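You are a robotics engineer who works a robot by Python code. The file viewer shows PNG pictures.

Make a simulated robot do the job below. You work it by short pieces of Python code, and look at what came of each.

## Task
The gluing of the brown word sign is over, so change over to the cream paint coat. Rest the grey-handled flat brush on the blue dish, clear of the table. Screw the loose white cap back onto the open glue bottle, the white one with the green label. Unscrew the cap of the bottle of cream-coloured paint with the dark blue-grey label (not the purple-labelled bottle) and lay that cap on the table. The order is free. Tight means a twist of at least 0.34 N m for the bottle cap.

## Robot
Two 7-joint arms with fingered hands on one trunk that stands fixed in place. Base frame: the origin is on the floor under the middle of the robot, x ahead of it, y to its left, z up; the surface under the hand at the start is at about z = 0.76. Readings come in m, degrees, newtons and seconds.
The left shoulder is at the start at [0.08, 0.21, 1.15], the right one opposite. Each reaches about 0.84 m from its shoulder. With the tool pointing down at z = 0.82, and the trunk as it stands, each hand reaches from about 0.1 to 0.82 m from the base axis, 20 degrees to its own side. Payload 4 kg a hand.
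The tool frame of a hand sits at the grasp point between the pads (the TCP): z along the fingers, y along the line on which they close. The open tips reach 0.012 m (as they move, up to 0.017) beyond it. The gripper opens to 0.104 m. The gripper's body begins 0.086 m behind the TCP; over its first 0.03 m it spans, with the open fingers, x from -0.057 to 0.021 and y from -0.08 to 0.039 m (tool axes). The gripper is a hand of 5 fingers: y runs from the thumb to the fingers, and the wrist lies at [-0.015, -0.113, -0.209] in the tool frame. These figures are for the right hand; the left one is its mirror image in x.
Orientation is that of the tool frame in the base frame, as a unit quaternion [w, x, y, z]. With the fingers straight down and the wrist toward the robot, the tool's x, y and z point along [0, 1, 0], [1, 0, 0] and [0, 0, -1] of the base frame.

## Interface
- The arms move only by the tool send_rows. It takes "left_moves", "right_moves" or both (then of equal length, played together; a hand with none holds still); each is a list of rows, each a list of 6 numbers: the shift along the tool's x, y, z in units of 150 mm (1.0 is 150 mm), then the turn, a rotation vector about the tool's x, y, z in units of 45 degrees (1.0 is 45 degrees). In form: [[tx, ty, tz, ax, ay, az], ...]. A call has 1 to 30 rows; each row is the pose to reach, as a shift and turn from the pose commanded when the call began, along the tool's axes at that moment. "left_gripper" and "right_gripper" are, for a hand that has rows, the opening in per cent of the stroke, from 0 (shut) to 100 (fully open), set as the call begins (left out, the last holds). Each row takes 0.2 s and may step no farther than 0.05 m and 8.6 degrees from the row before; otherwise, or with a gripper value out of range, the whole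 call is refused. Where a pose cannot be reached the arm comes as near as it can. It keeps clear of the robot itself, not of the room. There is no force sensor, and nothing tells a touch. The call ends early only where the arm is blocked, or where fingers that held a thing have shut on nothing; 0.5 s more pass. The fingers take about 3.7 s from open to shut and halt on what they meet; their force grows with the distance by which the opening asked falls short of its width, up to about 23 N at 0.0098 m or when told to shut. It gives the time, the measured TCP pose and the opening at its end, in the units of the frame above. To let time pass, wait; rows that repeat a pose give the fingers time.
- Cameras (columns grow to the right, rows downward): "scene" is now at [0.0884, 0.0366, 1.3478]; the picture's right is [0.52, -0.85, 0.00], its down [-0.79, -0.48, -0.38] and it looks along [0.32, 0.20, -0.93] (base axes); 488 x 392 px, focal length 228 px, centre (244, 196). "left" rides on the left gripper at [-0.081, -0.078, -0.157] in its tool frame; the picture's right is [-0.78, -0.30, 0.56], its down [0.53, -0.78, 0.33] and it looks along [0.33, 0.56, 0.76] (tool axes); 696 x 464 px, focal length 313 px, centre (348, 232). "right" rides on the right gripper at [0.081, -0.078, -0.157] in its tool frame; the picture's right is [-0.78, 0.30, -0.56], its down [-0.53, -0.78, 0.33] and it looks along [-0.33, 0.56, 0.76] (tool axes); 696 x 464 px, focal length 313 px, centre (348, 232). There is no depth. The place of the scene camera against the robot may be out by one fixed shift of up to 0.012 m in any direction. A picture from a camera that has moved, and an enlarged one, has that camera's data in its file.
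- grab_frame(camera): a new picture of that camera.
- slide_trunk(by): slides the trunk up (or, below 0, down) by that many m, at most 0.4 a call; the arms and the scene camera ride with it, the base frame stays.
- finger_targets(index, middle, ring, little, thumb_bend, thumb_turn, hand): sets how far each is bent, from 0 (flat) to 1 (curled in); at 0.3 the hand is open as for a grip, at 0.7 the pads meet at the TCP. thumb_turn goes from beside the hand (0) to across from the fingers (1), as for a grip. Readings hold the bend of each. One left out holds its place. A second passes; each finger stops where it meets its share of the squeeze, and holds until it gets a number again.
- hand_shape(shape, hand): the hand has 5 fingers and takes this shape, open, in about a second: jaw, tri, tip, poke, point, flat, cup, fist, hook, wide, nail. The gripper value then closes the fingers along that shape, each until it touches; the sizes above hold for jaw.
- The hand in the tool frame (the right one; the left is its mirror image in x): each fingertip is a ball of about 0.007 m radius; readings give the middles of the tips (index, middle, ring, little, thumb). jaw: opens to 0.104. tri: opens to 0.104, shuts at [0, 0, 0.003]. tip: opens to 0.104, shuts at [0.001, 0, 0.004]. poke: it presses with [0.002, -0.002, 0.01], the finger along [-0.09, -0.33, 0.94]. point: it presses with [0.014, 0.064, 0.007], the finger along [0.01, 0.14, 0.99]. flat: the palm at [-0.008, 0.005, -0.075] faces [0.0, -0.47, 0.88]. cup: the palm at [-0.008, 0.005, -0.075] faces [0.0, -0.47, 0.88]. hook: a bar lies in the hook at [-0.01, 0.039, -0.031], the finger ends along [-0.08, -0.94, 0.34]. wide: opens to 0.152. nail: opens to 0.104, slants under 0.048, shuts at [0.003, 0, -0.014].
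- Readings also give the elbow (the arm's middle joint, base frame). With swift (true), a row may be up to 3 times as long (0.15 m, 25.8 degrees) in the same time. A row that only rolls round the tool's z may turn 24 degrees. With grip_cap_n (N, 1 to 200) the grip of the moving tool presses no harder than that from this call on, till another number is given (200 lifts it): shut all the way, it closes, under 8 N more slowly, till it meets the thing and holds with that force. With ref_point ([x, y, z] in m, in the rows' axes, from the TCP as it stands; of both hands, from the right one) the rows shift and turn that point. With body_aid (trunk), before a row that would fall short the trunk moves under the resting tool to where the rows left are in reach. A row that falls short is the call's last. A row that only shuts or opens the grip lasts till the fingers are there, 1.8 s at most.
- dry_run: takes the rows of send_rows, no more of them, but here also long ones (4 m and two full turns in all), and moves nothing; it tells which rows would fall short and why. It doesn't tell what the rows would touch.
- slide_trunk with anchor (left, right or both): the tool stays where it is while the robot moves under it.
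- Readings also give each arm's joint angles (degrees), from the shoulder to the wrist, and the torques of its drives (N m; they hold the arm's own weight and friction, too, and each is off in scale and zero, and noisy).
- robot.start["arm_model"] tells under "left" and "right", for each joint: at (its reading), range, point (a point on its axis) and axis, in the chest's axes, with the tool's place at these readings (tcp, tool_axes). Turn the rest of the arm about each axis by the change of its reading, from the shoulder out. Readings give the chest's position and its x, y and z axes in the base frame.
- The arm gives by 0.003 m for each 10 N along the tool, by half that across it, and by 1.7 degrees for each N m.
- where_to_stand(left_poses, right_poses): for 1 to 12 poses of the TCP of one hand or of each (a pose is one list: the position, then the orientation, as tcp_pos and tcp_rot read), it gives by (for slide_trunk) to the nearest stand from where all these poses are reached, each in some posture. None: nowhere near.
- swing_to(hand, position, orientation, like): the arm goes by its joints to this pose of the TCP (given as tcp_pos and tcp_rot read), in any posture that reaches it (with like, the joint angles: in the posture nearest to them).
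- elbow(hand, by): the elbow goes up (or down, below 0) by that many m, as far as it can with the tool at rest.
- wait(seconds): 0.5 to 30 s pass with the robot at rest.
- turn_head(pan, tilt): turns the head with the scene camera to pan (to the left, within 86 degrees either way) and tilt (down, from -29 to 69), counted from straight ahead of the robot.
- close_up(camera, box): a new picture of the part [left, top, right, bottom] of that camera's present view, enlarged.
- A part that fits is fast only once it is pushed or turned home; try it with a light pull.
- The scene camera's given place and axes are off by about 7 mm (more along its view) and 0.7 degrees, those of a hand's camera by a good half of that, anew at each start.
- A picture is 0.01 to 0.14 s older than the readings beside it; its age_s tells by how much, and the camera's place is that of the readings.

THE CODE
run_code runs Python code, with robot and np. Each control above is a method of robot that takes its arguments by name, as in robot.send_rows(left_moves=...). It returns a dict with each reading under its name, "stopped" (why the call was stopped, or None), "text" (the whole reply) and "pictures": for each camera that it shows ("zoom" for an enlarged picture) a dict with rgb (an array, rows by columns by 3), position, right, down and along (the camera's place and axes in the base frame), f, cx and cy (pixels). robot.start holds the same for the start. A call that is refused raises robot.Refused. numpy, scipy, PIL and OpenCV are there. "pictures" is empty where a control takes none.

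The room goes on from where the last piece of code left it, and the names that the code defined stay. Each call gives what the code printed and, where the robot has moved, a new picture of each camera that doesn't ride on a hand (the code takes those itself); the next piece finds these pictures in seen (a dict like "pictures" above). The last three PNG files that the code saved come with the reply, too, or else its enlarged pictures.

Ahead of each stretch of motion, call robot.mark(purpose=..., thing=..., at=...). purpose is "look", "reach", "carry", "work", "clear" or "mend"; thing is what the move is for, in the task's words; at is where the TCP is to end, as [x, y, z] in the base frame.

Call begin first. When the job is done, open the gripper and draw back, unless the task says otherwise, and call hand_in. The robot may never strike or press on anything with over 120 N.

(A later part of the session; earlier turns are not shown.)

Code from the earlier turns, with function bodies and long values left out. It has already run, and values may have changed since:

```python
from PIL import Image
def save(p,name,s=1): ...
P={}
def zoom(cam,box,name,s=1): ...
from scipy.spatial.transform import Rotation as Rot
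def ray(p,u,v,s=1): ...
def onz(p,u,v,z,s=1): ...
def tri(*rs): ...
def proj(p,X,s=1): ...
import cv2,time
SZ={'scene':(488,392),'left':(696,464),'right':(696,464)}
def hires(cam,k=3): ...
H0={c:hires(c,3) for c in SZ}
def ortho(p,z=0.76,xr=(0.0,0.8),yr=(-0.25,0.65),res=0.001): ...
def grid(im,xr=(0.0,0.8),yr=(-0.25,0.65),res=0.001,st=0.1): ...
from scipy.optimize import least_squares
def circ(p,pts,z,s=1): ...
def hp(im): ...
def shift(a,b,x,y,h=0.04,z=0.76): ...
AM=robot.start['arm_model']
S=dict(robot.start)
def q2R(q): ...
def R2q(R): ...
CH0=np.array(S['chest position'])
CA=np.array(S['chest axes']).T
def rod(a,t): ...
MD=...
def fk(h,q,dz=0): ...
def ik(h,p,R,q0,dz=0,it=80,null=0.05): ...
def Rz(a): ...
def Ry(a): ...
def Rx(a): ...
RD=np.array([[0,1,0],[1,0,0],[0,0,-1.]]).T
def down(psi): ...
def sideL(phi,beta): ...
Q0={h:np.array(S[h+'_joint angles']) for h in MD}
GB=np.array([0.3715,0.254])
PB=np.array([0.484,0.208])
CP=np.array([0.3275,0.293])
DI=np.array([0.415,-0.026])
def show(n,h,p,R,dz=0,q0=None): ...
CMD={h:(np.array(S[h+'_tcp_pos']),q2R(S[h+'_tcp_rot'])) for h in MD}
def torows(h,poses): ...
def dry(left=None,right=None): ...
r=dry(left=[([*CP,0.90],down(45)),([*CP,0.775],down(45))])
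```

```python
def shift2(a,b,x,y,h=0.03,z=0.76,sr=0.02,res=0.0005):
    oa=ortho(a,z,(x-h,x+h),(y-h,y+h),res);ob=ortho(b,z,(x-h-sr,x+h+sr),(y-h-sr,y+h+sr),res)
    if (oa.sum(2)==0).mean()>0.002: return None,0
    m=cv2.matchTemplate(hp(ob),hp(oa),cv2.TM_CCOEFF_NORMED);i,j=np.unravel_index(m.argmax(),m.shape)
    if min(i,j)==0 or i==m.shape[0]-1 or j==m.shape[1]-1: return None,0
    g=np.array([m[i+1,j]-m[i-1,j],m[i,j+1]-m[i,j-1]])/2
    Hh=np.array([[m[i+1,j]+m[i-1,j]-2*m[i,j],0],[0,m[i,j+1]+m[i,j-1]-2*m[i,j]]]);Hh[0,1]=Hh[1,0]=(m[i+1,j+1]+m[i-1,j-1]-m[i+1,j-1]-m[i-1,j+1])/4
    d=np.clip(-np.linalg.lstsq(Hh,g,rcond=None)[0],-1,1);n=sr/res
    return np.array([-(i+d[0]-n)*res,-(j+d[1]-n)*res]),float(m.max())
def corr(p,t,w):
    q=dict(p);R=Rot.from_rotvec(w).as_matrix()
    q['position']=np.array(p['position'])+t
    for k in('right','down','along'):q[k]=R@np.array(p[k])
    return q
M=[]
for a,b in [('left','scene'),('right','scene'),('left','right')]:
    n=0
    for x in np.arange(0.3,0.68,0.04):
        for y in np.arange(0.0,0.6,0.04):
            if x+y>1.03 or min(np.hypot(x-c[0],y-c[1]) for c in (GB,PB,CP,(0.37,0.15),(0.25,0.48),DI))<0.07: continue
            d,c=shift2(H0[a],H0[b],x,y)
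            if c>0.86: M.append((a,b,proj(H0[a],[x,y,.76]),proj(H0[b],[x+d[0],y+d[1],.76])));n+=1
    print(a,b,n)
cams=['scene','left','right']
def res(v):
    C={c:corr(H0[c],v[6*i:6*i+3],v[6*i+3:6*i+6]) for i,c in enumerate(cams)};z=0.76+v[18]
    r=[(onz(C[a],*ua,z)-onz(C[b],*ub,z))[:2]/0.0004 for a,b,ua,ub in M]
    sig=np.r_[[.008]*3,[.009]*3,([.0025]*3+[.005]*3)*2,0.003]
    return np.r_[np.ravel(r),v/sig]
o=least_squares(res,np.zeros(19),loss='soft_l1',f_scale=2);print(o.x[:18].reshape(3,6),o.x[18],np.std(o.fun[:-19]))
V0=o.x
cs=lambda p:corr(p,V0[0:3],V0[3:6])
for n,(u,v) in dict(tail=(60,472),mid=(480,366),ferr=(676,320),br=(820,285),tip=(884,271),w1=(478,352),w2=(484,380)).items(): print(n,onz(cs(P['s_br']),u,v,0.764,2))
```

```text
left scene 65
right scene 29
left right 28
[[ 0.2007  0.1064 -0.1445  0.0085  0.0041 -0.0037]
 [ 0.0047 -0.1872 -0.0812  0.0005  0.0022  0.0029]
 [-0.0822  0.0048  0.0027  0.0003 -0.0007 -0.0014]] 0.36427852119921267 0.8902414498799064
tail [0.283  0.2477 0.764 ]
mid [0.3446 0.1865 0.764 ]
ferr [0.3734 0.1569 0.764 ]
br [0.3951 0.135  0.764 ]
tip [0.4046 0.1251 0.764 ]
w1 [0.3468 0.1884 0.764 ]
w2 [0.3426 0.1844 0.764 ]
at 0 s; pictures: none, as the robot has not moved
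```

```python
def res(v):
    C={c:corr(H0[c],v[6*i:6*i+3],v[6*i+3:6*i+6]) for i,c in enumerate(cams)};z=0.76+v[18]
    r=np.ravel([(proj(C[b],onz(C[a],*ua,z))-ub)/1.0 for a,b,ua,ub in M])
    r=np.sign(r)*np.sqrt(2*(np.sqrt(1+r*r)-1))
    sig=np.r_[[.008]*3,[.009]*3,([.0025]*3+[.005]*3)*2,0.003]
    return np.r_[r,v/sig]
o=least_squares(res,np.zeros(19),x_scale=0.01);print(o.x[:18].reshape(3,6),o.x[18],np.std(o.fun[:-19]))
V0=o.x
for n,(u,v) in dict(tail=(60,472),mid=(480,366),ferr=(676,320),br=(820,285),tip=(884,271),w1=(478,352),w2=(484,380)).items(): print(n,onz(cs(P['s_br']),u,v,0.764+V0[18],2))
```

```text
[[ 0.0071 -0.0098 -0.0086  0.0078  0.002  -0.0066]
 [ 0.0023 -0.0002 -0.0001  0.001   0.0047  0.0021]
 [-0.003   0.0012  0.0022 -0.0031  0.0016  0.0003]] -0.0017026769476915556 1.5030811957862353
tail [0.0892 0.1639 0.7623]
mid [0.1698 0.0834 0.7623]
ferr [0.2076 0.0444 0.7623]
br [0.236  0.0155 0.7623]
tip [0.2484 0.0024 0.7623]
w1 [0.1727 0.0858 0.7623]
w2 [0.1672 0.0805 0.7623]
at 0 s; pictures: none, as the robot has not moved
```

```python
from scipy.ndimage import gaussian_filter1d
def dense(poses,n=60):
    ps=[];qs=[]
    for (p0,R0),(p1,R1) in zip(poses[:-1],poses[1:]):
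        w=Rot.from_matrix(R1@R0.T).as_rotvec()
        for t in np.arange(n)/n:
            ps.append(np.array(p0)*(1-t)+np.array(p1)*t);qs.append(Rot.from_matrix(Rot.from_rotvec(w*t).as_matrix()@R0).as_quat())
    ps.append(np.array(poses[-1][0],float));qs.append(Rot.from_matrix(poses[-1][1]).as_quat())
    qs=np.array(qs)
    for i in range(1,len(qs)):
        if qs[i]@qs[i-1]<0: qs[i]*=-1
    return np.c_[np.array(ps),qs]
def plan(ways,v=0.035,w=7.5,sm=10,nmin=1):
    D={}
    for h,wp in ways.items():
        d=dense([CMD[h]]+list(wp))
        if sm and len(wp)>1:
            k=4*sm;e=np.r_[2*d[0]-d[k:0:-1],d,2*d[-1]-d[-2:-k-2:-1]]
            d=gaussian_filter1d(e,sm,axis=0)[k:-k]
        t=np.linspace(0,1,601);d=np.stack([np.interp(t,np.linspace(0,1,len(d)),d[:,j]) for j in range(7)],1)
        D[h]=d
    c=np.zeros(600)+1e-9
    for d in D.values():
        r=Rot.from_quat(d[:,3:]);c=np.maximum(c,np.maximum(np.linalg.norm(np.diff(d[:,:3],axis=0),axis=1)/v,np.degrees((r[1:]*r[:-1].inv()).magnitude())/w))
    s=np.r_[0,np.cumsum(c)]
    n=nmin
    while True:
        wt=np.ones(n)
        if n>=3: wt[0]=0.55;wt[-1]=0.4
        if n>=6: wt[-2]=0.8
        if wt.sum()>=s[-1]-1e-6:break
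        n+=1
    ss=np.cumsum(wt)/wt.sum()*s[-1]
    out={}
    for h,d in D.items():
        x=np.stack([np.interp(ss,s,d[:,j]) for j in range(7)],1)
        out[h]=[(a[:3],Rot.from_quat(a[3:]).as_matrix()) for a in x]
        out[h][-1]=(np.array(ways[h][-1][0],float),ways[h][-1][1])
    return out
def upd(r,hs=('left','right'),quiet=False):
    S.update({k:v for k,v in r.items() if k!='pictures'})
    if r.get('stopped'):print('STOPPED',r['stopped'])
    if not quiet:
        for h in hs:
            p=np.array(S[h+'_tcp_pos']);R=q2R(S[h+'_tcp_rot'])
            print('t',S['time'],h,p,'dp mm',np.round((p-CMD[h][0])*1e3,1),'drot',np.round(np.degrees(Rot.from_matrix(R@CMD[h][1].T).as_rotvec()),2),'w',S[h+'_width'],'q',S[h+'_joint angles'],'tau',S[h+'_joint torques'],'bend',S[h+'_bend'],'elb',S[h+'_elbow'],'chest',S['chest position'][2])
    return r
def meas(h): return np.array(S[h+'_tcp_pos']),q2R(S[h+'_tcp_rot'])
def play(pl,quiet=False,**kw):
    n=len(next(iter(pl.values())))
    for i in range(0,n,30):
        a={h+'_moves':torows(h,pl[h][i:i+30]) for h in pl}
        r=robot.send_rows(**a,**kw)
        for h in pl: CMD[h]=pl[h][i:i+30][-1]
        upd(r,list(pl),quiet)
        if r.get('stopped') or any(np.linalg.norm(meas(h)[0]-CMD[h][0])>0.008 for h in pl):
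            print(r['text'])
            if r.get('stopped'):
                for h in pl: CMD[h]=meas(h)
            raise RuntimeError('stopped or short')
    return r
def go(left=None,right=None,v=0.035,w=7.5,sm=10,nmin=1,**kw):
    ways={h:x for h,x in (('left',left),('right',right)) if x is not None}
    return play(plan(ways,v,w,sm,nmin),**kw)
def grip(h,g,n=1,**kw): return play({h:[CMD[h]]*n},**{h+'_gripper':g},**kw)
BR=np.array([0.180,0.072])
robot.mark(purpose='reach',thing='grey-handled flat brush',at=[0.180,0.072,0.80])
upd(robot.slide_trunk(by=0.08,anchor='both'))
r=upd(robot.hand_shape(shape='nail',hand='right'),['right']);print(r['right_fingertips'])
for h in MD: CMD[h]=meas(h)
pl=plan({'right':[([0.21,0.072,0.87],down(44.6)),([*BR,0.80],down(44.6))]})
d=dry(right=pl['right'])
if 'every row is in reach' in d['text']:
    r=play(pl,right_gripper=20);print(r['text'])
    P['r1']=robot.grab_frame(camera='right')['pictures']['right'];save(P['r1'],'r.png',1.5)
```

```text
t 1.8 left [0.3912 0.4609 1.1155] dp mm [ 0.4  1.4 -1.2] drot [0. 0. 0.] w 0.1037 q [79.4, 61.7, -32.6, 103.1, 64.2, -109.4, -5.4] tau [-0.61, 7.38, 4.35, 2.11, 0.08, 0.47, -0.01] bend [0.3, 0.3, 0.3, 0.3, 0.3, 0.97] elb [0.1149, 0.4626, 1.0731] chest 1.2294
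t 1.8 right [0.4904 0.0738 1.0198] dp mm [-1.6 -0.7 -2.2] drot [0. 0. 0.] w 0.1037 q [-42.3, 45.5, 0.1, 89.3, -24.7, -104.2, 29.4] tau [-1.15, 10.43, -1.57, 4.8, -0.8, 0.75, -0.06] bend [0.3, 0.3, 0.3, 0.3, 0.3, 0.97] elb [0.2289, -0.0752, 1.006] chest 1.2294
t 2.7 right [0.4905 0.0746 1.0219] dp mm [-1.5  0.1 -0.1] drot [-0.    0.   -0.08] w 0.1029 q [-42.3, 45.5, 0.1, 89.3, -24.7, -104.3, 29.3] tau [-1.11, 10.29, -1.54, 4.67, -0.68, 0.8, -0.01] bend [0.31, 0.92, 0.93, 0.92, 0.3, 0.97] elb [0.2272, -0.0718, 1.004] chest 1.2293
[[0.0012, 0.0576, 0.004], [-0.0091, -0.0032, -0.0449], [-0.0249, -0.0073, -0.0521], [-0.0363, -0.0091, -0.0556], [-0.0008, -0.0584, 0.0019]]
every row is in reach
right fingertips at the last pose, as now bent (base frame): [[0.221, 0.113, 0.797], [0.184, 0.063, 0.845], [0.193, 0.048, 0.852], [0.199, 0.039, 0.856], [0.138, 0.03, 0.797]]
t 5.8 right [0.1802 0.0731 0.8009] dp mm [0.2 1.1 0.9] drot [-0.09 -0.21 -0.03] w 0.0205 q [-58.1, -17.0, -18.3, 114.1, -24.9, -65.9, 33.1] tau [-0.92, 1.46, -1.13, 7.17, -0.6, 0.85, -0.06] bend [0.72, 0.93, 0.95, 0.96, 0.5, 1.0] elb [0.0284, -0.3036, 0.9474] chest 1.229
time: 5.8
left_tcp_pos: [0.3917, 0.4598, 1.117]
left_tcp_rot: [0.0, 0.707, 0.707, -0.001]
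left_width: 0.1037
left_shape: jaw
left_bend: [0.3, 0.3, 0.3, 0.3, 0.3, 0.97]
left_fingertips: [[-0.0055, 0.0578, 0.0026], [0.0104, 0.0592, 0.0043], [0.0283, 0.0595, -0.0003], [0.0433, 0.0574, -0.0189], [0.0001, -0.0596, 0.0023]]
left_joint angles: [79.3, 61.8, -32.7, 102.8, 64.1, -109.3, -5.4]
left_joint torques: [0.23, 7.52, 4.1, 2.42, -0.03, 0.55, -0.04]
left_elbow: [0.118, 0.4641, 1.073]
right_tcp_pos: [0.1802, 0.0731, 0.8009]
right_tcp_rot: [0.002, 0.386, 0.922, 0.0]
right_width: 0.0205
right_shape: nail
right_bend: [0.72, 0.93, 0.95, 0.96, 0.5, 1.0]
right_fingertips: [[0.0017, 0.0183, -0.013], [-0.0078, -0.0036, -0.0476], [-0.0254, -0.0071, -0.0564], [-0.0369, -0.0078, -0.062], [0.0022, -0.0181, -0.0149]]
right_joint angles: [-58.1, -17.0, -18.3, 114.1, -24.9, -65.9, 33.1]
right_joint torques: [-0.92, 1.46, -1.13, 7.17, -0.6, 0.85, -0.06]
right_elbow: [0.0284, -0.3036, 0.9474]
right joints allow a turn about the tool's z of: [60.0, -120.0]
trunk travel left (down, up): [-0.605, 0.235]
chest position: [0.0011, 0.002, 1.229]
chest axes: [[1.0, 0.0, -0.0011], [0.0, 1.0, -0.0013], [0.0011, 0.0013, 1.0]]
head pan, tilt: [31.5, 67.6]
at 6 s; pictures: scene, r.png
```

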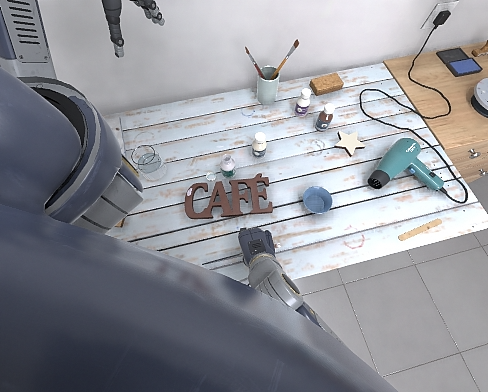

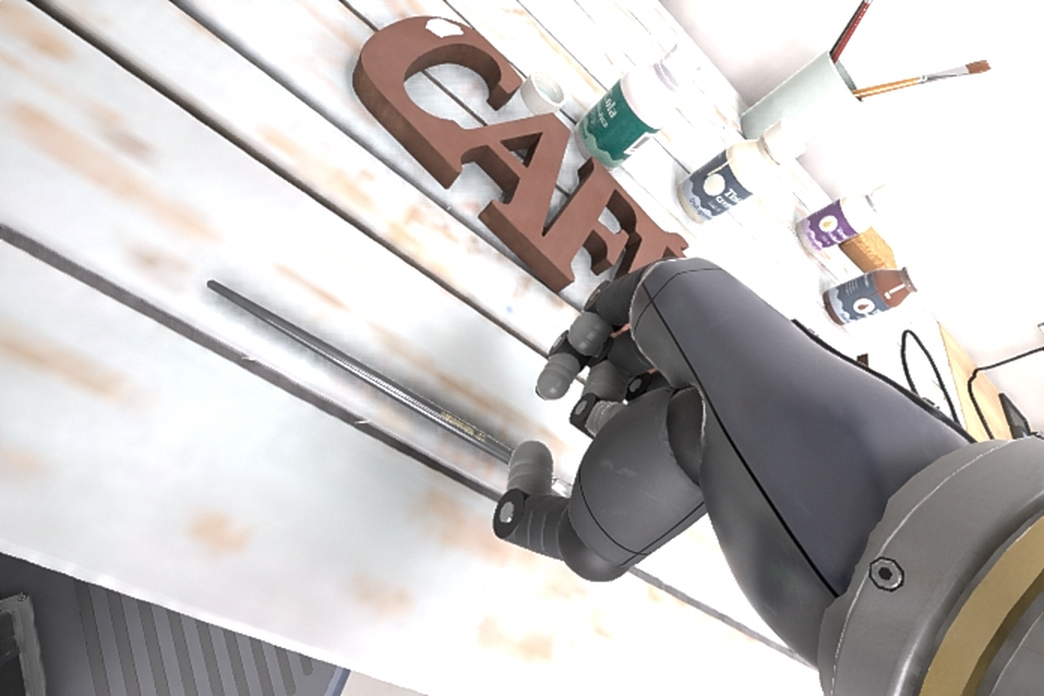

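```python
H1={c:hires(c,3) for c in ('scene','right')}
H1['right']['tool']=meas('right');H1['right']['tips']=np.array(S['right_fingertips'])
for h in MD: H0[h]['tool']=(np.array(robot.start[h+'_tcp_pos']),q2R(robot.start[h+'_tcp_rot']));H0[h]['tips']=np.array(robot.start[h+'_fingertips'])
def crop(p,box,s=1,draw=None,name='c.png'):
    im=np.asarray(p['rgb']).astype(np.uint8)[box[1]:box[3],box[0]:box[2]]
    im=cv2.resize(im,None,fx=s,fy=s,interpolation=cv2.INTER_CUBIC)
    q=dict(p);q.update(rgb=im,f=p['f']*s,cx=(p['cx']-box[0])*s,cy=(p['cy']-box[1])*s);return q
def overlay(p,name,balls=(),lines=(),s=1):
    im=cv2.resize(np.asarray(p['rgb']).astype(np.uint8),None,fx=s,fy=s,interpolation=cv2.INTER_CUBIC)
    for c,r_ in balls:
        d=np.array(c)-p['position'];d/=np.linalg.norm(d);a=np.cross(d,[0.3,0.5,0.8]);a/=np.linalg.norm(a);b=np.cross(d,a)
        t=np.linspace(0,2*np.pi,40)[:,None]
        cv2.polylines(im,[np.int32((proj(p,c+r_*(a*np.cos(t)+b*np.sin(t)),s)-.5)*16)],False,(255,0,0),1,cv2.LINE_AA,4)
    for L in lines: cv2.polylines(im,[np.int32((proj(p,np.array(L),s)-.5)*16)],False,(0,200,0),1,cv2.LINE_AA,4)
    Image.fromarray(im).save(name)
def tipsW(p): return [(p['tool'][0]+p['tool'][1]@t,0.007) for t in p['tips']]
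overlay(crop(H1['right'],[850,560,1400,1180],1.6),'a.png',tipsW(H1['right']))
overlay(crop(H0['right'],[800,520,1400,1280],1.3),'b.png',tipsW(H0['right']))
overlay(crop(H0['left'],[750,500,1350,1280],1.3),'c.png',tipsW(H0['left']))
```

```text
at 6 s; pictures: a.png, b.png, c.png
```

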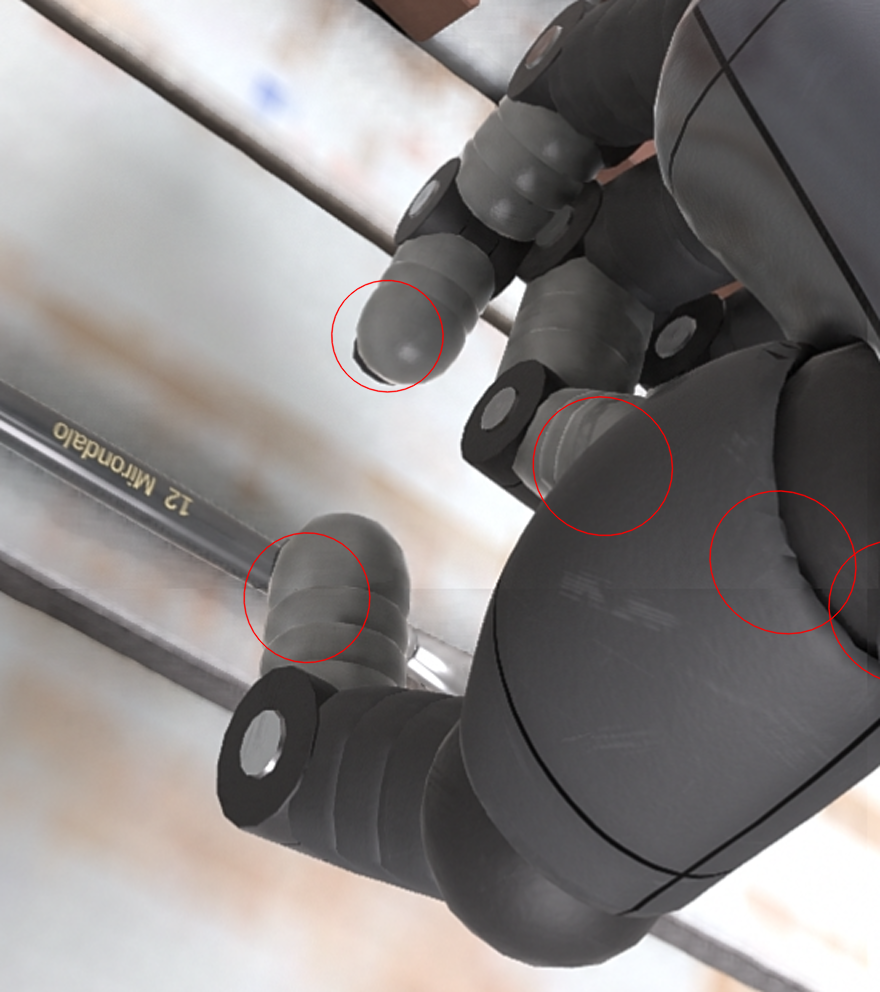

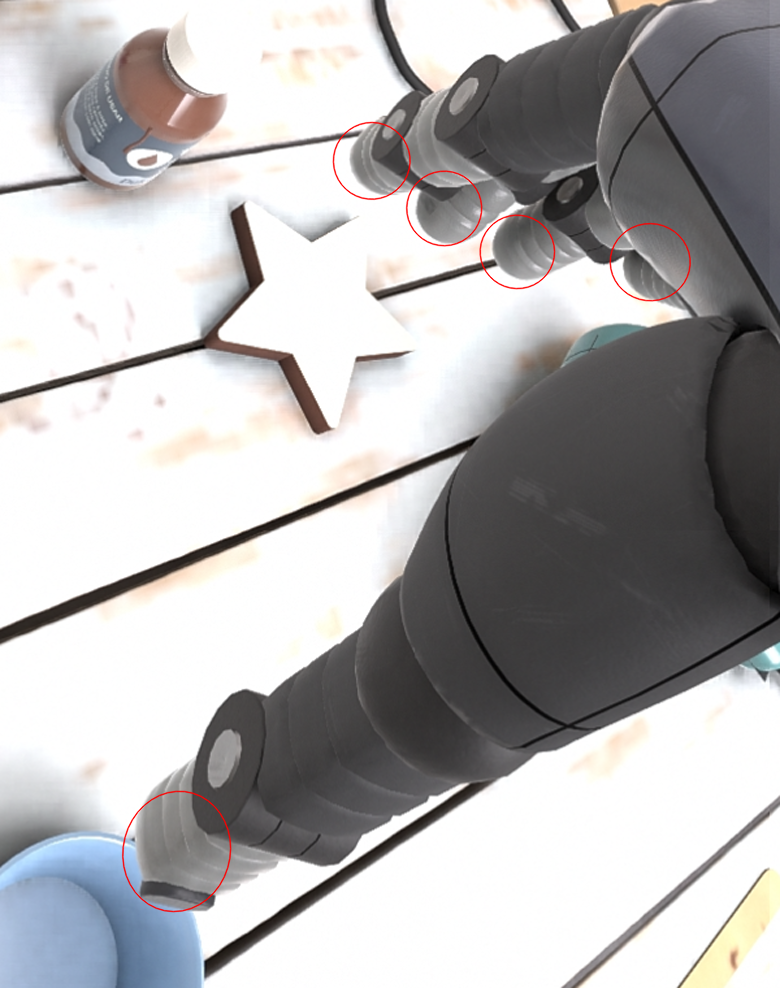

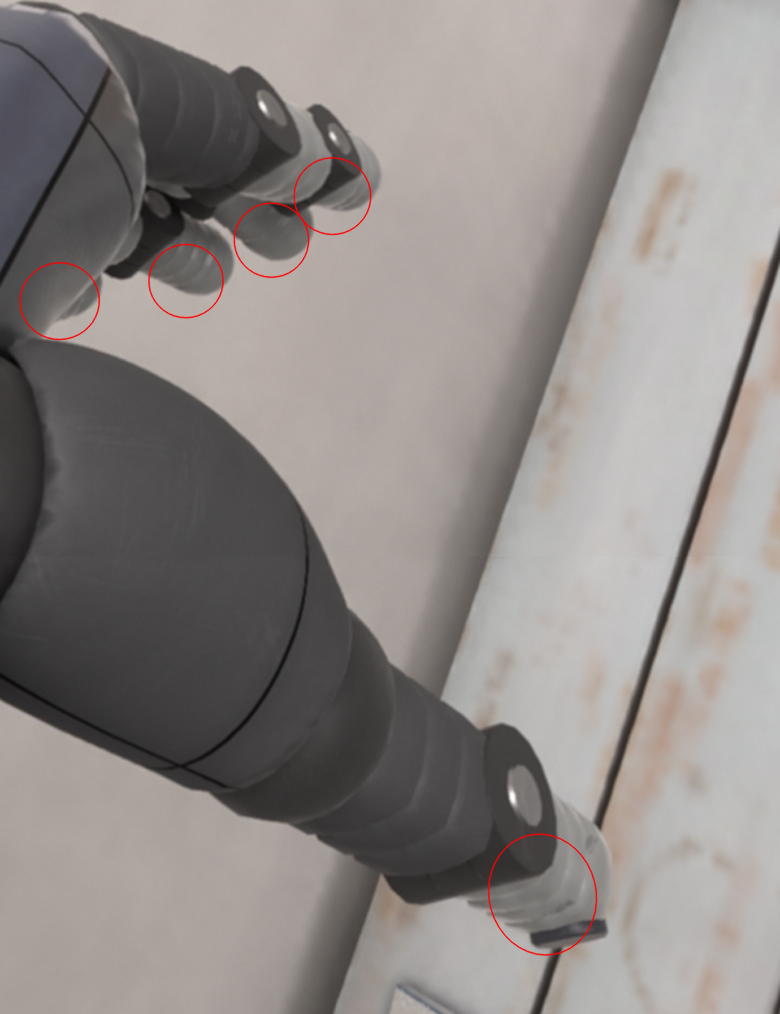

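```python
VIEWS=[];MATCH=[]
CAL={c:np.zeros(6) for c in cams};TZ=0.76
def cc(p,c,v=None):
    v=CAL[c] if v is None else v
    B=np.array([p['right'],p['down'],p['along']]).T
    return corr(p,B@v[:3],B@v[3:6])
def cv(p):
    q=cc(p,p['cam'])
    return corr(q,p['dv'][:3],p['dv'][3:]) if 'dv' in p else q
SIGN=np.array([[0.16,0.32],[0.30,0.05],[0.44,0.13],[0.28,0.38]],np.float32)
def freepts():
    for x in np.arange(0.06,0.68,0.035):
        for y in np.arange(-0.15,0.6,0.035):
            if x+y>1.03 or x+y<0.19 or min(np.hypot(x-c[0],y-c[1]) for c in (GB,PB,CP,(0.25,0.48),DI))<0.065: continue
            if cv2.pointPolygonTest(SIGN,(float(x),float(y)),True)>-0.02: continue
            if abs(x+y-0.252)<0.055 and x<0.29 and y<0.2: continue
            yield x,y
def addview(p,cam,against=None):
    p['cam']=cam;VIEWS.append(p);j=len(VIEWS)-1
    for i in (range(j) if against is None else against):
        a,b=cv(VIEWS[i]),cv(p);n=0
        for x,y in freepts():
            if min((np.array([x,y,TZ])-q['position'])@q['along'] for q in (a,b))<0.05: continue
            d,c=shift2(a,b,x,y,0.022,TZ,0.016)
            if c>0.88:
                # reject pure edges
                g=hp(ortho(a,TZ,(x-.022,x+.022),(y-.022,y+.022),0.0005));gy,gx=np.gradient(g)
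                ev,U=np.linalg.eigh([[(gy*gy).mean(),(gx*gy).mean()],[(gx*gy).mean(),(gx*gx).mean()]])
                W=np.diag(np.sqrt(ev/ev[1]))@U.T
                MATCH.append((i,j,proj(a,[x,y,TZ]),proj(b,[x+d[0],y+d[1],TZ]),W));n+=1
        print('match',i,j,n)
def onzv(p,uv,z):
    d=p['along']+np.outer((uv[:,0]-p['cx'])/p['f'],p['right'])+np.outer((uv[:,1]-p['cy'])/p['f'],p['down'])
    return p['position']+d*((z-p['position'][2])/d[:,2])[:,None]
def bundle():
    global TZ
    G={}
    for i,j,a,b,W in MATCH: G.setdefault((i,j),[]).append((a,b,W))
    G={k:[np.array(x) for x in zip(*v)] for k,v in G.items()}
    n=len(VIEWS)
    sig=np.r_[[.008]*3,[.009]*3,([.003]*3+[.005]*3)*2,0.004,([.0006]*3+[.0015]*3)*n]
    def res(u):
        v=u*sig
        C=[corr(cc(p,p['cam'],v[6*cams.index(p['cam']):][:6]),v[19+6*k:22+6*k],v[22+6*k:25+6*k]) for k,p in enumerate(VIEWS)];z=0.76+v[18]
        r=np.concatenate([np.einsum('nij,nj->ni',W,(onzv(C[i],a,z)-onzv(C[j],b,z))[:,:2]).ravel()/0.0004 for (i,j),(a,b,W) in G.items()])
        r=np.sign(r)*np.sqrt(np.log1p(r*r/4)*4)
        return np.r_[r,u]
    u0=np.r_[np.concatenate([CAL[c] for c in cams]),TZ-0.76,np.concatenate([p.get('dv',np.zeros(6)) for p in VIEWS])]/sig
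    o=least_squares(res,u0);v=o.x*sig
    sd=np.sqrt(np.diag(np.linalg.inv(o.jac.T@o.jac)))*sig
    for i,c in enumerate(cams): CAL[c]=v[6*i:6*i+6];print(c,CAL[c],'sd',sd[6*i:6*i+6])
    TZ=0.76+v[18]
    for k,p in enumerate(VIEWS):p['dv']=v[19+6*k:25+6*k]
    print('TZ',TZ,sd[18],'med res',np.median(abs(o.fun[:-len(sig)]))*0.4,'mm')
for i,c in enumerate(cams):
    B=np.array([H0[c]['right'],H0[c]['down'],H0[c]['along']]);CAL[c]=np.r_[B@V0[6*i:6*i+3],B@V0[6*i+3:6*i+6]]
for c in cams: addview(H0[c],c)
for c in H1: addview(H1[c],c)
# hand-picked near points
def conv(p,q,u,v,s): o,d=ray(p,u,v,s); return proj(q,o+d)
for a,b in [((178,515),(250,357)),((363,470),(361,422)),((432,92),(512,310))]:
    MATCH.append((0,4,conv(P['s_br'],H0['scene'],*a,2),conv(P['r1'],H1['right'],*b,1.5),np.eye(2)))
bundle()
s_=cv(H0['scene']);r_=cv(H1['right'])
print('tail',tri(ray(s_,*conv(P['s_br'],H0['scene'],62,472,2)),ray(r_,*conv(P['r1'],H1['right'],210,285,1.5))))
for u,v in [(210,285),(330,353),(455,421),(505,455)]: print(onz(r_,*conv(P['r1'],H1['right'],u,v,1.5),TZ+0.004))
for n,(u,v) in dict(tail=(60,472),mid=(480,366),ferr=(676,320),br=(820,285),tip=(884,271)).items(): print(n,onz(s_,*conv(P['s_br'],H0['scene'],u,v,2),TZ+0.004))
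```

```text
match 0 1 72
match 0 2 25
match 1 2 25
match 0 3 105
match 1 3 71
match 2 3 42
match 0 4 16
match 1 4 3
match 2 4 3
match 3 4 14
scene [ 0.0101  0.0028  0.0118  0.0065 -0.0046  0.0106] sd [0.0018 0.0016 0.0021 0.0015 0.0023 0.0025]
left [-0.0006 -0.0014  0.0015 -0.0038 -0.0008  0.0016] sd [0.0022 0.0019 0.0018 0.0026 0.0024 0.0025]
right [-0.0019  0.0006 -0.0039 -0.0006  0.0002 -0.0003] sd [0.0016 0.0015 0.0017 0.0019 0.0017 0.0021]
TZ 0.7606086221799098 0.0021146135101899606 med res 0.06206280709639538 mm
tail (array([0.0916, 0.1663, 0.7628]), [0.0001, 0.0001])
[0.0914 0.1654 0.7646]
[0.1268 0.1305 0.7646]
[0.1722 0.0874 0.7646]
[0.192  0.0643 0.7646]
tail [0.0912 0.1664 0.7646]
mid [0.171  0.0865 0.7646]
ferr [0.2084 0.0478 0.7646]
br [0.2365 0.0192 0.7646]
tip [0.2488 0.0062 0.7646]
at 6 s; pictures: none, as the robot has not moved
```

```python
BR=np.array([0.1855,0.0708])
robot.mark(purpose='reach',thing='grey-handled flat brush',at=[*BR,0.755])
r=go(right=[([*BR,0.78],down(44.6)),([*BR,0.758],down(44.6))],v=0.018);print(r['right_fingertips'])
r=go(right=[([*BR,0.7545],down(44.6))]);print(r['right_fingertips'])
zoom('right',[290,215,440,365],'a',1.5)
```

```text
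t 7.9 right [0.1861 0.0696 0.7592] dp mm [ 0.6 -1.2  1.2] drot [ 0.02 -0.26 -0.03] w 0.0205 q [-59.0, -18.1, -15.1, 106.9, -25.0, -57.4, 34.9] tau [-1.26, 2.28, -1.22, 6.9, -0.7, 0.69, 0.08] bend [0.72, 0.93, 0.95, 0.96, 0.5, 1.0] elb [0.0289, -0.3103, 0.9515] chest 1.2292
[[0.0017, 0.0183, -0.013], [-0.0078, -0.0036, -0.0476], [-0.0254, -0.0071, -0.0564], [-0.0369, -0.0078, -0.062], [0.0022, -0.0181, -0.0149]]
t 8.6 right [0.1863 0.0714 0.7545] dp mm [0.8 0.6 0. ] drot [-0.09 -0.21 -0.03] w 0.0205 q [-59.0, -18.2, -15.2, 106.3, -25.3, -56.8, 35.3] tau [-0.76, 1.75, -1.2, 7.49, -0.63, 0.84, -0.04] bend [0.72, 0.93, 0.95, 0.96, 0.5, 1.0] elb [0.0289, -0.3103, 0.9515] chest 1.2292
[[0.0017, 0.0183, -0.013], [-0.0078, -0.0036, -0.0476], [-0.0254, -0.0071, -0.0564], [-0.0369, -0.0078, -0.062], [0.0022, -0.0181, -0.0149]]
at 9 s; pictures: scene, a.png
```

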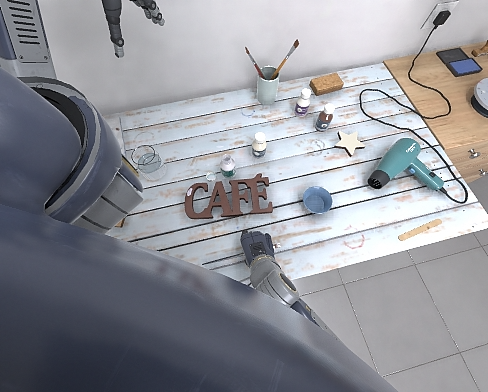

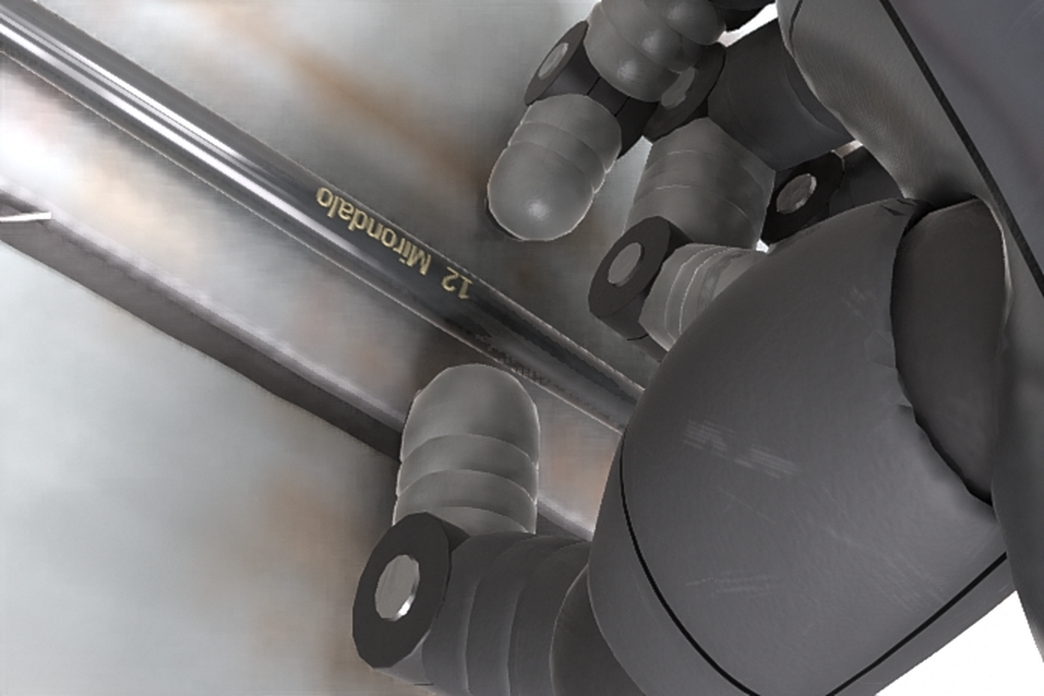

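```python
g=robot.grab_frame(camera='right');print(g.keys())
r=go(right=[([*BR,0.7523],down(44.6))]);print(r['right_fingertips'])
z=zoom('right',[290,215,440,365],'a',1.5)
```

```text
dict_keys(['stopped', 'text', 'taken', 'pictures'])
t 9.1 right [0.1864 0.0715 0.753 ] dp mm [0.9 0.7 0.7] drot [ 0.02 -0.26 -0.03] w 0.0208 q [-58.9, -18.2, -15.1, 105.9, -25.3, -56.4, 35.3] tau [-1.16, 1.7, -1.61, 6.1, -0.47, 0.71, 0.04] bend [0.72, 0.93, 0.95, 0.96, 0.5, 1.0] elb [0.0289, -0.3103, 0.9515] chest 1.2292
[[0.002, 0.0175, -0.014], [-0.0078, -0.0036, -0.0476], [-0.0254, -0.0071, -0.0564], [-0.0369, -0.0078, -0.062], [0.0022, -0.0181, -0.0149]]
at 9 s; pictures: scene, a.png
```

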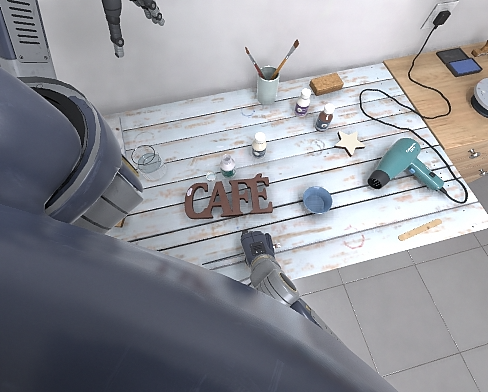

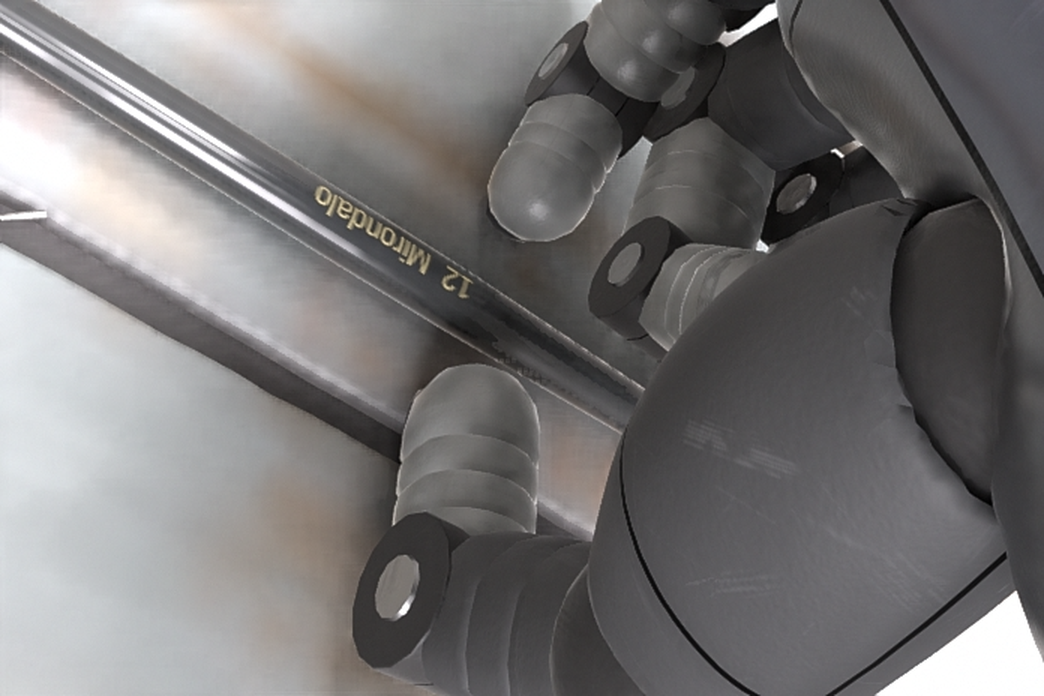

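```python
r=play({'right':[(np.array([*BR,0.7517]),down(44.6))]*5},right_gripper=0,grip_cap_n=5);print(r['right_fingertips'])
z=zoom('right',[290,215,440,365],'a',1.5)
```

```text
t 11.5 right [0.1864 0.0703 0.7538] dp mm [ 0.9 -0.5  2.1] drot [ 0.27 -0.24 -0.14] w 0.0048 q [-58.8, -18.3, -15.0, 105.9, -25.3, -56.2, 35.4] tau [-1.56, 0.98, -1.86, 5.45, -0.19, 0.41, -0.05] bend [0.75, 1.0, 1.0, 1.0, 0.5, 1.0] elb [0.0259, -0.3086, 0.9491] chest 1.2292
[[0.0038, 0.0067, -0.0138], [-0.0073, -0.003, -0.0569], [-0.025, -0.0063, -0.063], [-0.0352, -0.0071, -0.0686], [0.0022, -0.0116, -0.016]]
at 12 s; pictures: scene, a.png
```

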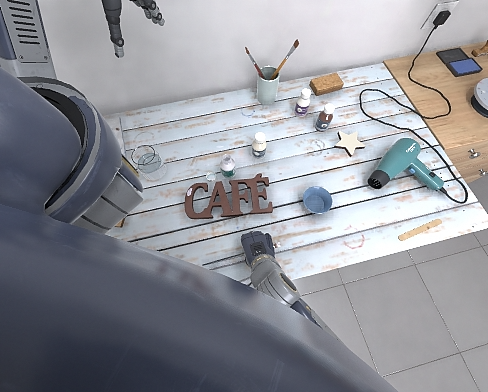

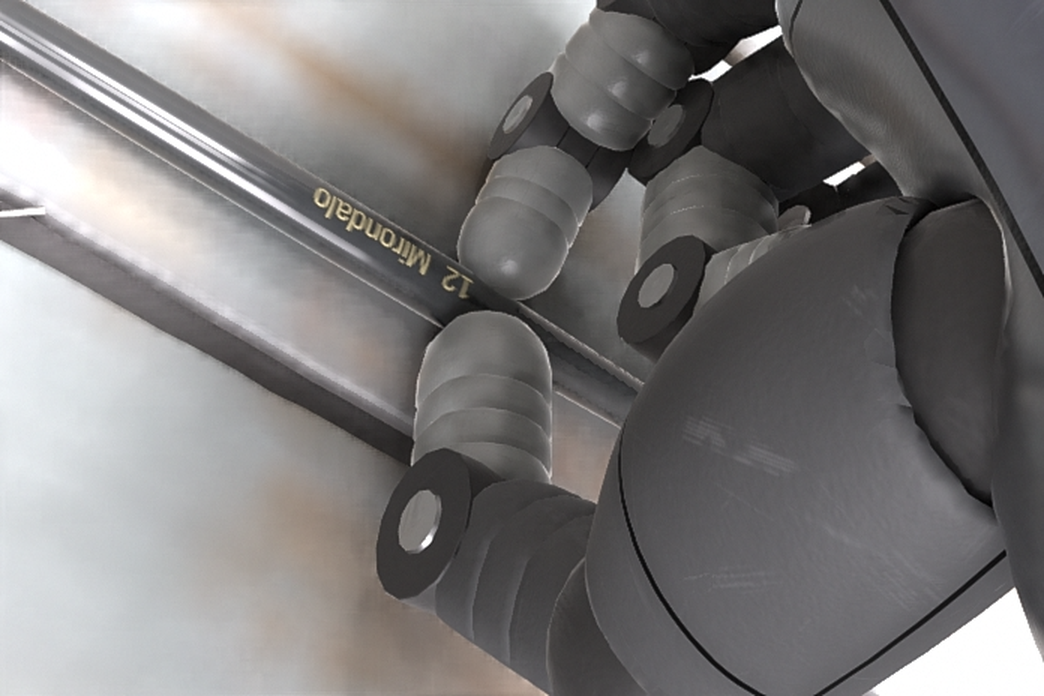

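```python
P['r_pre']=robot.grab_frame(camera='right')['pictures']['right'];save(P['r_pre'],'b.png')
robot.mark(purpose='carry',thing='grey-handled flat brush',at=[0.415,-0.026,0.79])
r=play({'right':[(np.array([*BR,0.7517+d]),down(44.6)) for d in (0.005,0.013,0.021,0.029,0.037)]});print(r['right_fingertips'])
z=zoom('right',[290,215,440,365],'a',1.5)
P['r2']=robot.grab_frame(camera='right')['pictures']['right'];save(P['r2'],'r.png')
```

```text
t 12.9 right [0.1857 0.0694 0.7888] dp mm [ 0.2 -1.4  0.1] drot [ 0.02 -0.26  0.12] w 0.0037 q [-58.7, -17.6, -16.0, 112.4, -24.1, -63.2, 32.7] tau [-1.11, 1.79, -1.2, 7.21, -0.6, 0.77, -0.04] bend [0.75, 0.99, 1.0, 1.0, 0.5, 1.0] elb [0.0261, -0.3068, 0.9493] chest 1.2292
[[0.0038, 0.0067, -0.0138], [-0.008, -0.0013, -0.057], [-0.0252, -0.0059, -0.0637], [-0.0367, -0.0054, -0.0694], [0.0022, -0.0116, -0.016]]
at 13 s; pictures: scene, b.png, a.png, r.png
```

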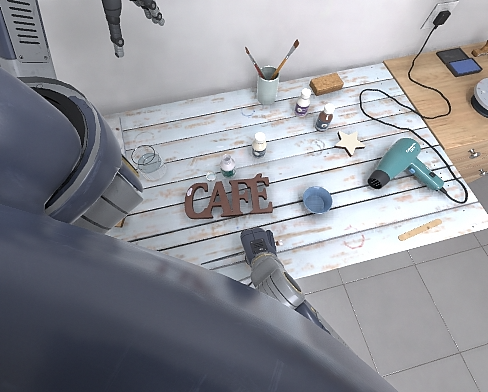

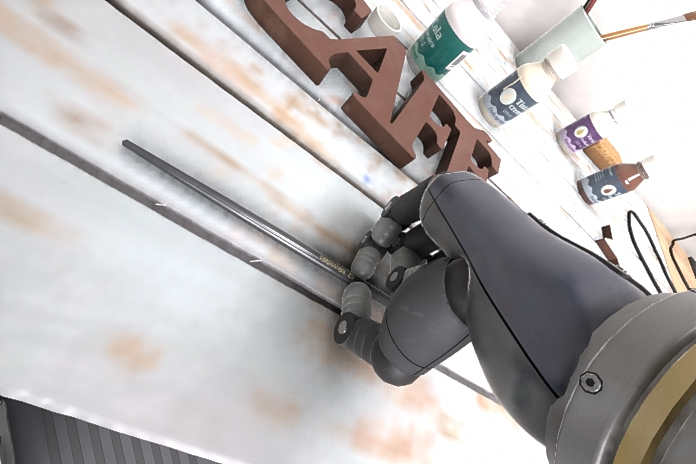

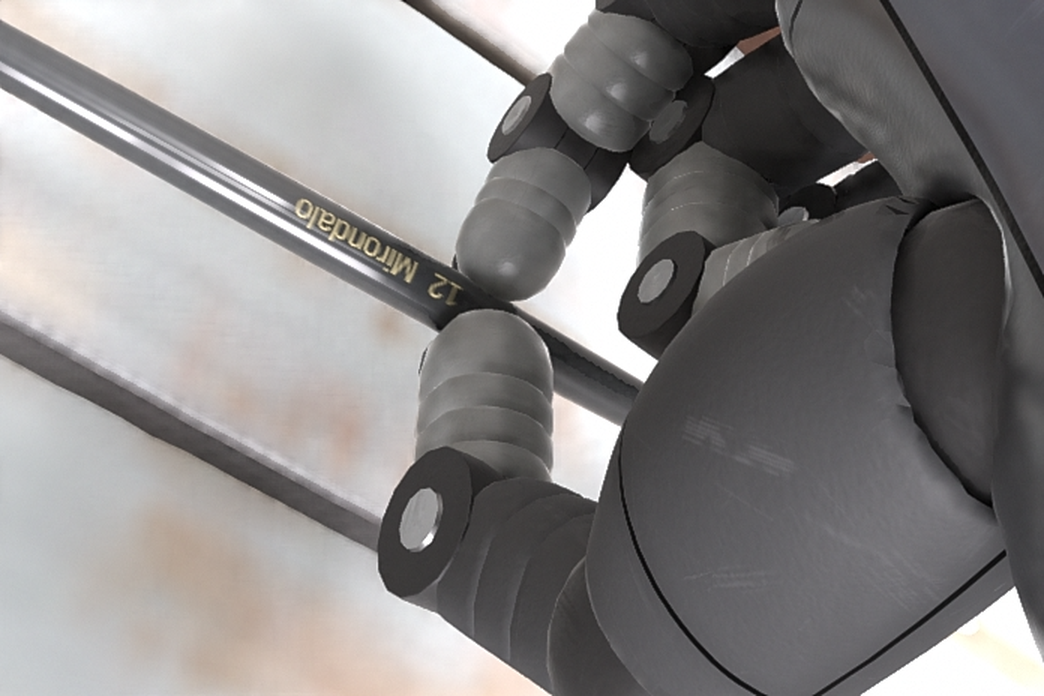

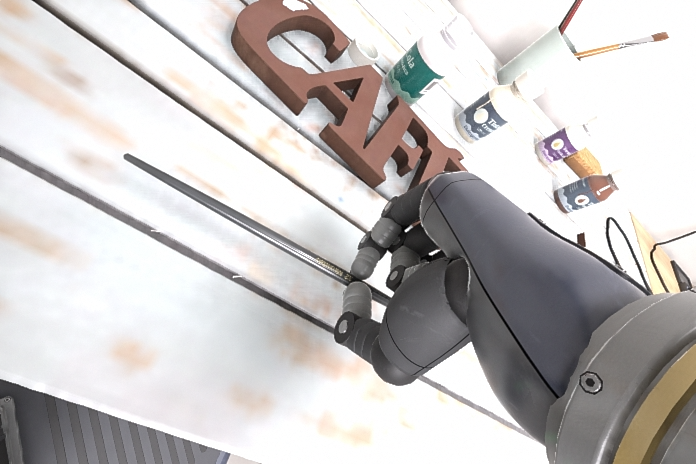

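```python
def zoomc(cam,box,name,s=1.5):
    z=zoom(cam,box,name,s);z['cam']=cam;return cv(z)
def zoomat(cam,X,name,half=None,s=1.5):
    b=robot.grab_frame(camera=cam)['pictures'][cam];u,v=proj(cc(b,cam),X);W,H=SZ[cam]
    hw=half or W/12;hh=hw*H/W
    u=np.clip(u,hw,W-hw);v=np.clip(v,hh,H-hh)
    return zoomc(cam,[int(u-hw),int(v-hh),int(u+hw),int(v+hh)],name,s)
zd=zoomat('scene',[*DI,0.78],'a',s=2)
zb=zoomat('scene',[*BR,0.8],'b',half=55,s=2)
zt=zoomc('right',[70,120,186,197],'c')
```

```text
at 13 s; pictures: a.png, b.png, c.png
```

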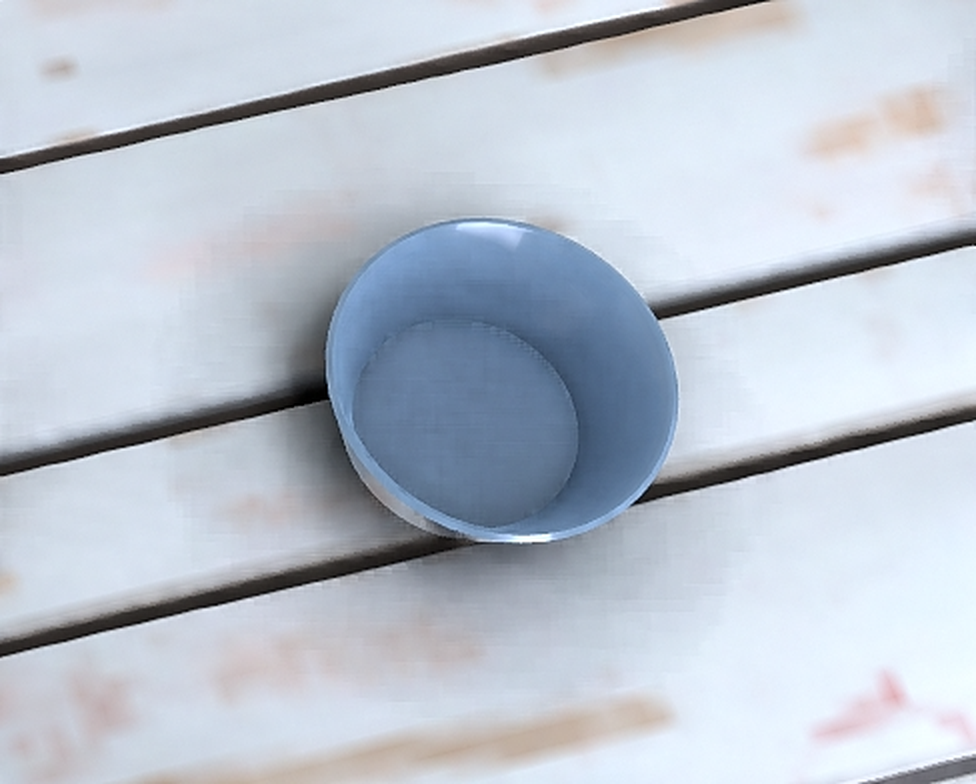

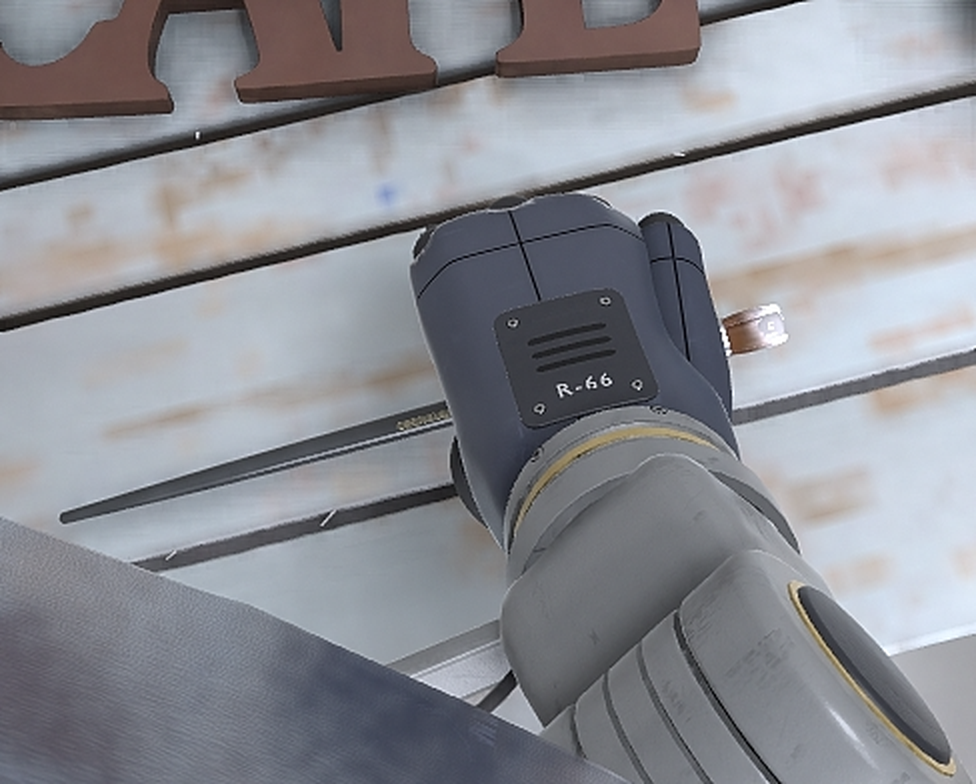

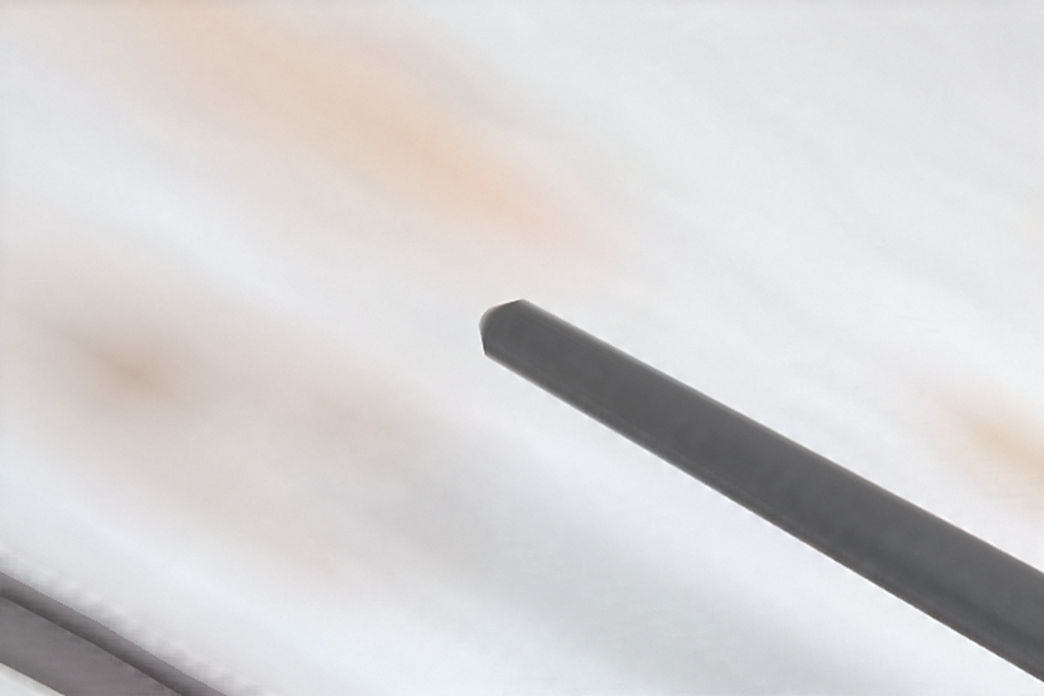

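```python
def tool(h,X): p,R=meas(h);return R.T@(np.array(X)-p)
T,e=tri(ray(zb,62,518,2),ray(zt,487,318,1.5));print(T,e,tool('right',T))
za=cc(P['a'],'right') if False else None
rz=cc(P['r2'],'right')
M_,e=tri(ray(zb,398,427,2),ray(rz,316,260));print(M_,e,tool('right',M_))
for z in (0.795,0.80):print('tip',tool('right',onz(zb,786,323,z,2)))
rd=cc(P['r_d'],'right')
for z in (0.785,0.79,0.795,0.80):
    print(z,circ(rd,[(560,97),(235,500),(785,370),(665,690),(275,690),(330,220)],z,1.5),circ(zd,[(480,217),(326,365),(679,395),(522,544),(375,255),(620,280),(635,503),(395,495)],z,2))
for z in (0.763,0.766):print('floor',circ(rd,[(470,187),(613,360),(405,614),(263,430),(320,258),(560,525),(295,555)],z,1.5),circ(zd,[(455,320),(579,432),(353,410),(540,352),(545,506),(385,340)],z,2))
```

```text
[0.0894 0.1646 0.7882] [0.0005, 0.0005] [ 0.1354 -0.0015  0.0002]
[0.1629 0.0906 0.8   ] [0.0004, 0.0004] [ 0.0311 -0.0012 -0.0113]
tip [-0.091   0.0019 -0.0059]
tip [-0.09    0.0011 -0.0109]
0.785 (array([ 0.4126, -0.0303]), np.float64(0.0445), np.float64(0.00037)) (array([ 0.419 , -0.0255]), np.float64(0.0435), np.float64(0.00048))
0.79 (array([ 0.4126, -0.0279]), np.float64(0.0439), np.float64(0.00036)) (array([ 0.4164, -0.025 ]), np.float64(0.0432), np.float64(0.00048))
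0.795 (array([ 0.4126, -0.0255]), np.float64(0.0434), np.float64(0.00036)) (array([ 0.4139, -0.0246]), np.float64(0.0428), np.float64(0.00048))
0.8 (array([ 0.4125, -0.0231]), np.float64(0.0428), np.float64(0.00035)) (array([ 0.4113, -0.0242]), np.float64(0.0425), np.float64(0.00047))
floor (array([ 0.4131, -0.0252]), np.float64(0.029), np.float64(0.00037)) (array([ 0.4143, -0.0245]), np.float64(0.0288), np.float64(0.00024))
floor (array([ 0.413 , -0.0239]), np.float64(0.0288), np.float64(0.00037)) (array([ 0.4129, -0.0243]), np.float64(0.0286), np.float64(0.00024))
at 13 s; pictures: none, as the robot has not moved
```

```python
DI=np.array([0.413,-0.0246])
Rb=down(68)@Ry(4.5);gb=np.array([0.008,-0.001,-0.0103])
pb=np.array([*DI,0.8005])-Rb@gb
robot.mark(purpose='carry',thing='grey-handled flat brush',at=list(pb))
r=go(right=[([0.22,0.055,0.825],down(48)@Ry(2)),([0.39,-0.018,0.83],Rb),(pb+[0,0,0.010],Rb)],v=0.028)
zb=zoomat('scene',[*DI,0.8],'b',half=55,s=2)
P['r3']=robot.grab_frame(camera='right')['pictures']['right'];save(P['r3'],'r.png',1.5)
```

```text
t 15.7 right [ 0.421  -0.0254  0.7994] dp mm [ 1.   1.  -0.2] drot [-0.07 -0.05 -0.03] w 0.0034 q [-33.0, 12.7, 25.7, 89.1, 28.5, -85.1, -58.1] tau [-1.4, 5.92, -1.47, 6.92, 0.91, 0.54, 0.07] bend [0.76, 0.99, 1.0, 1.0, 0.5, 1.0] elb [0.1147, -0.1727, 0.9359] chest 1.2291
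at 16 s; pictures: scene, b.png, r.png
```

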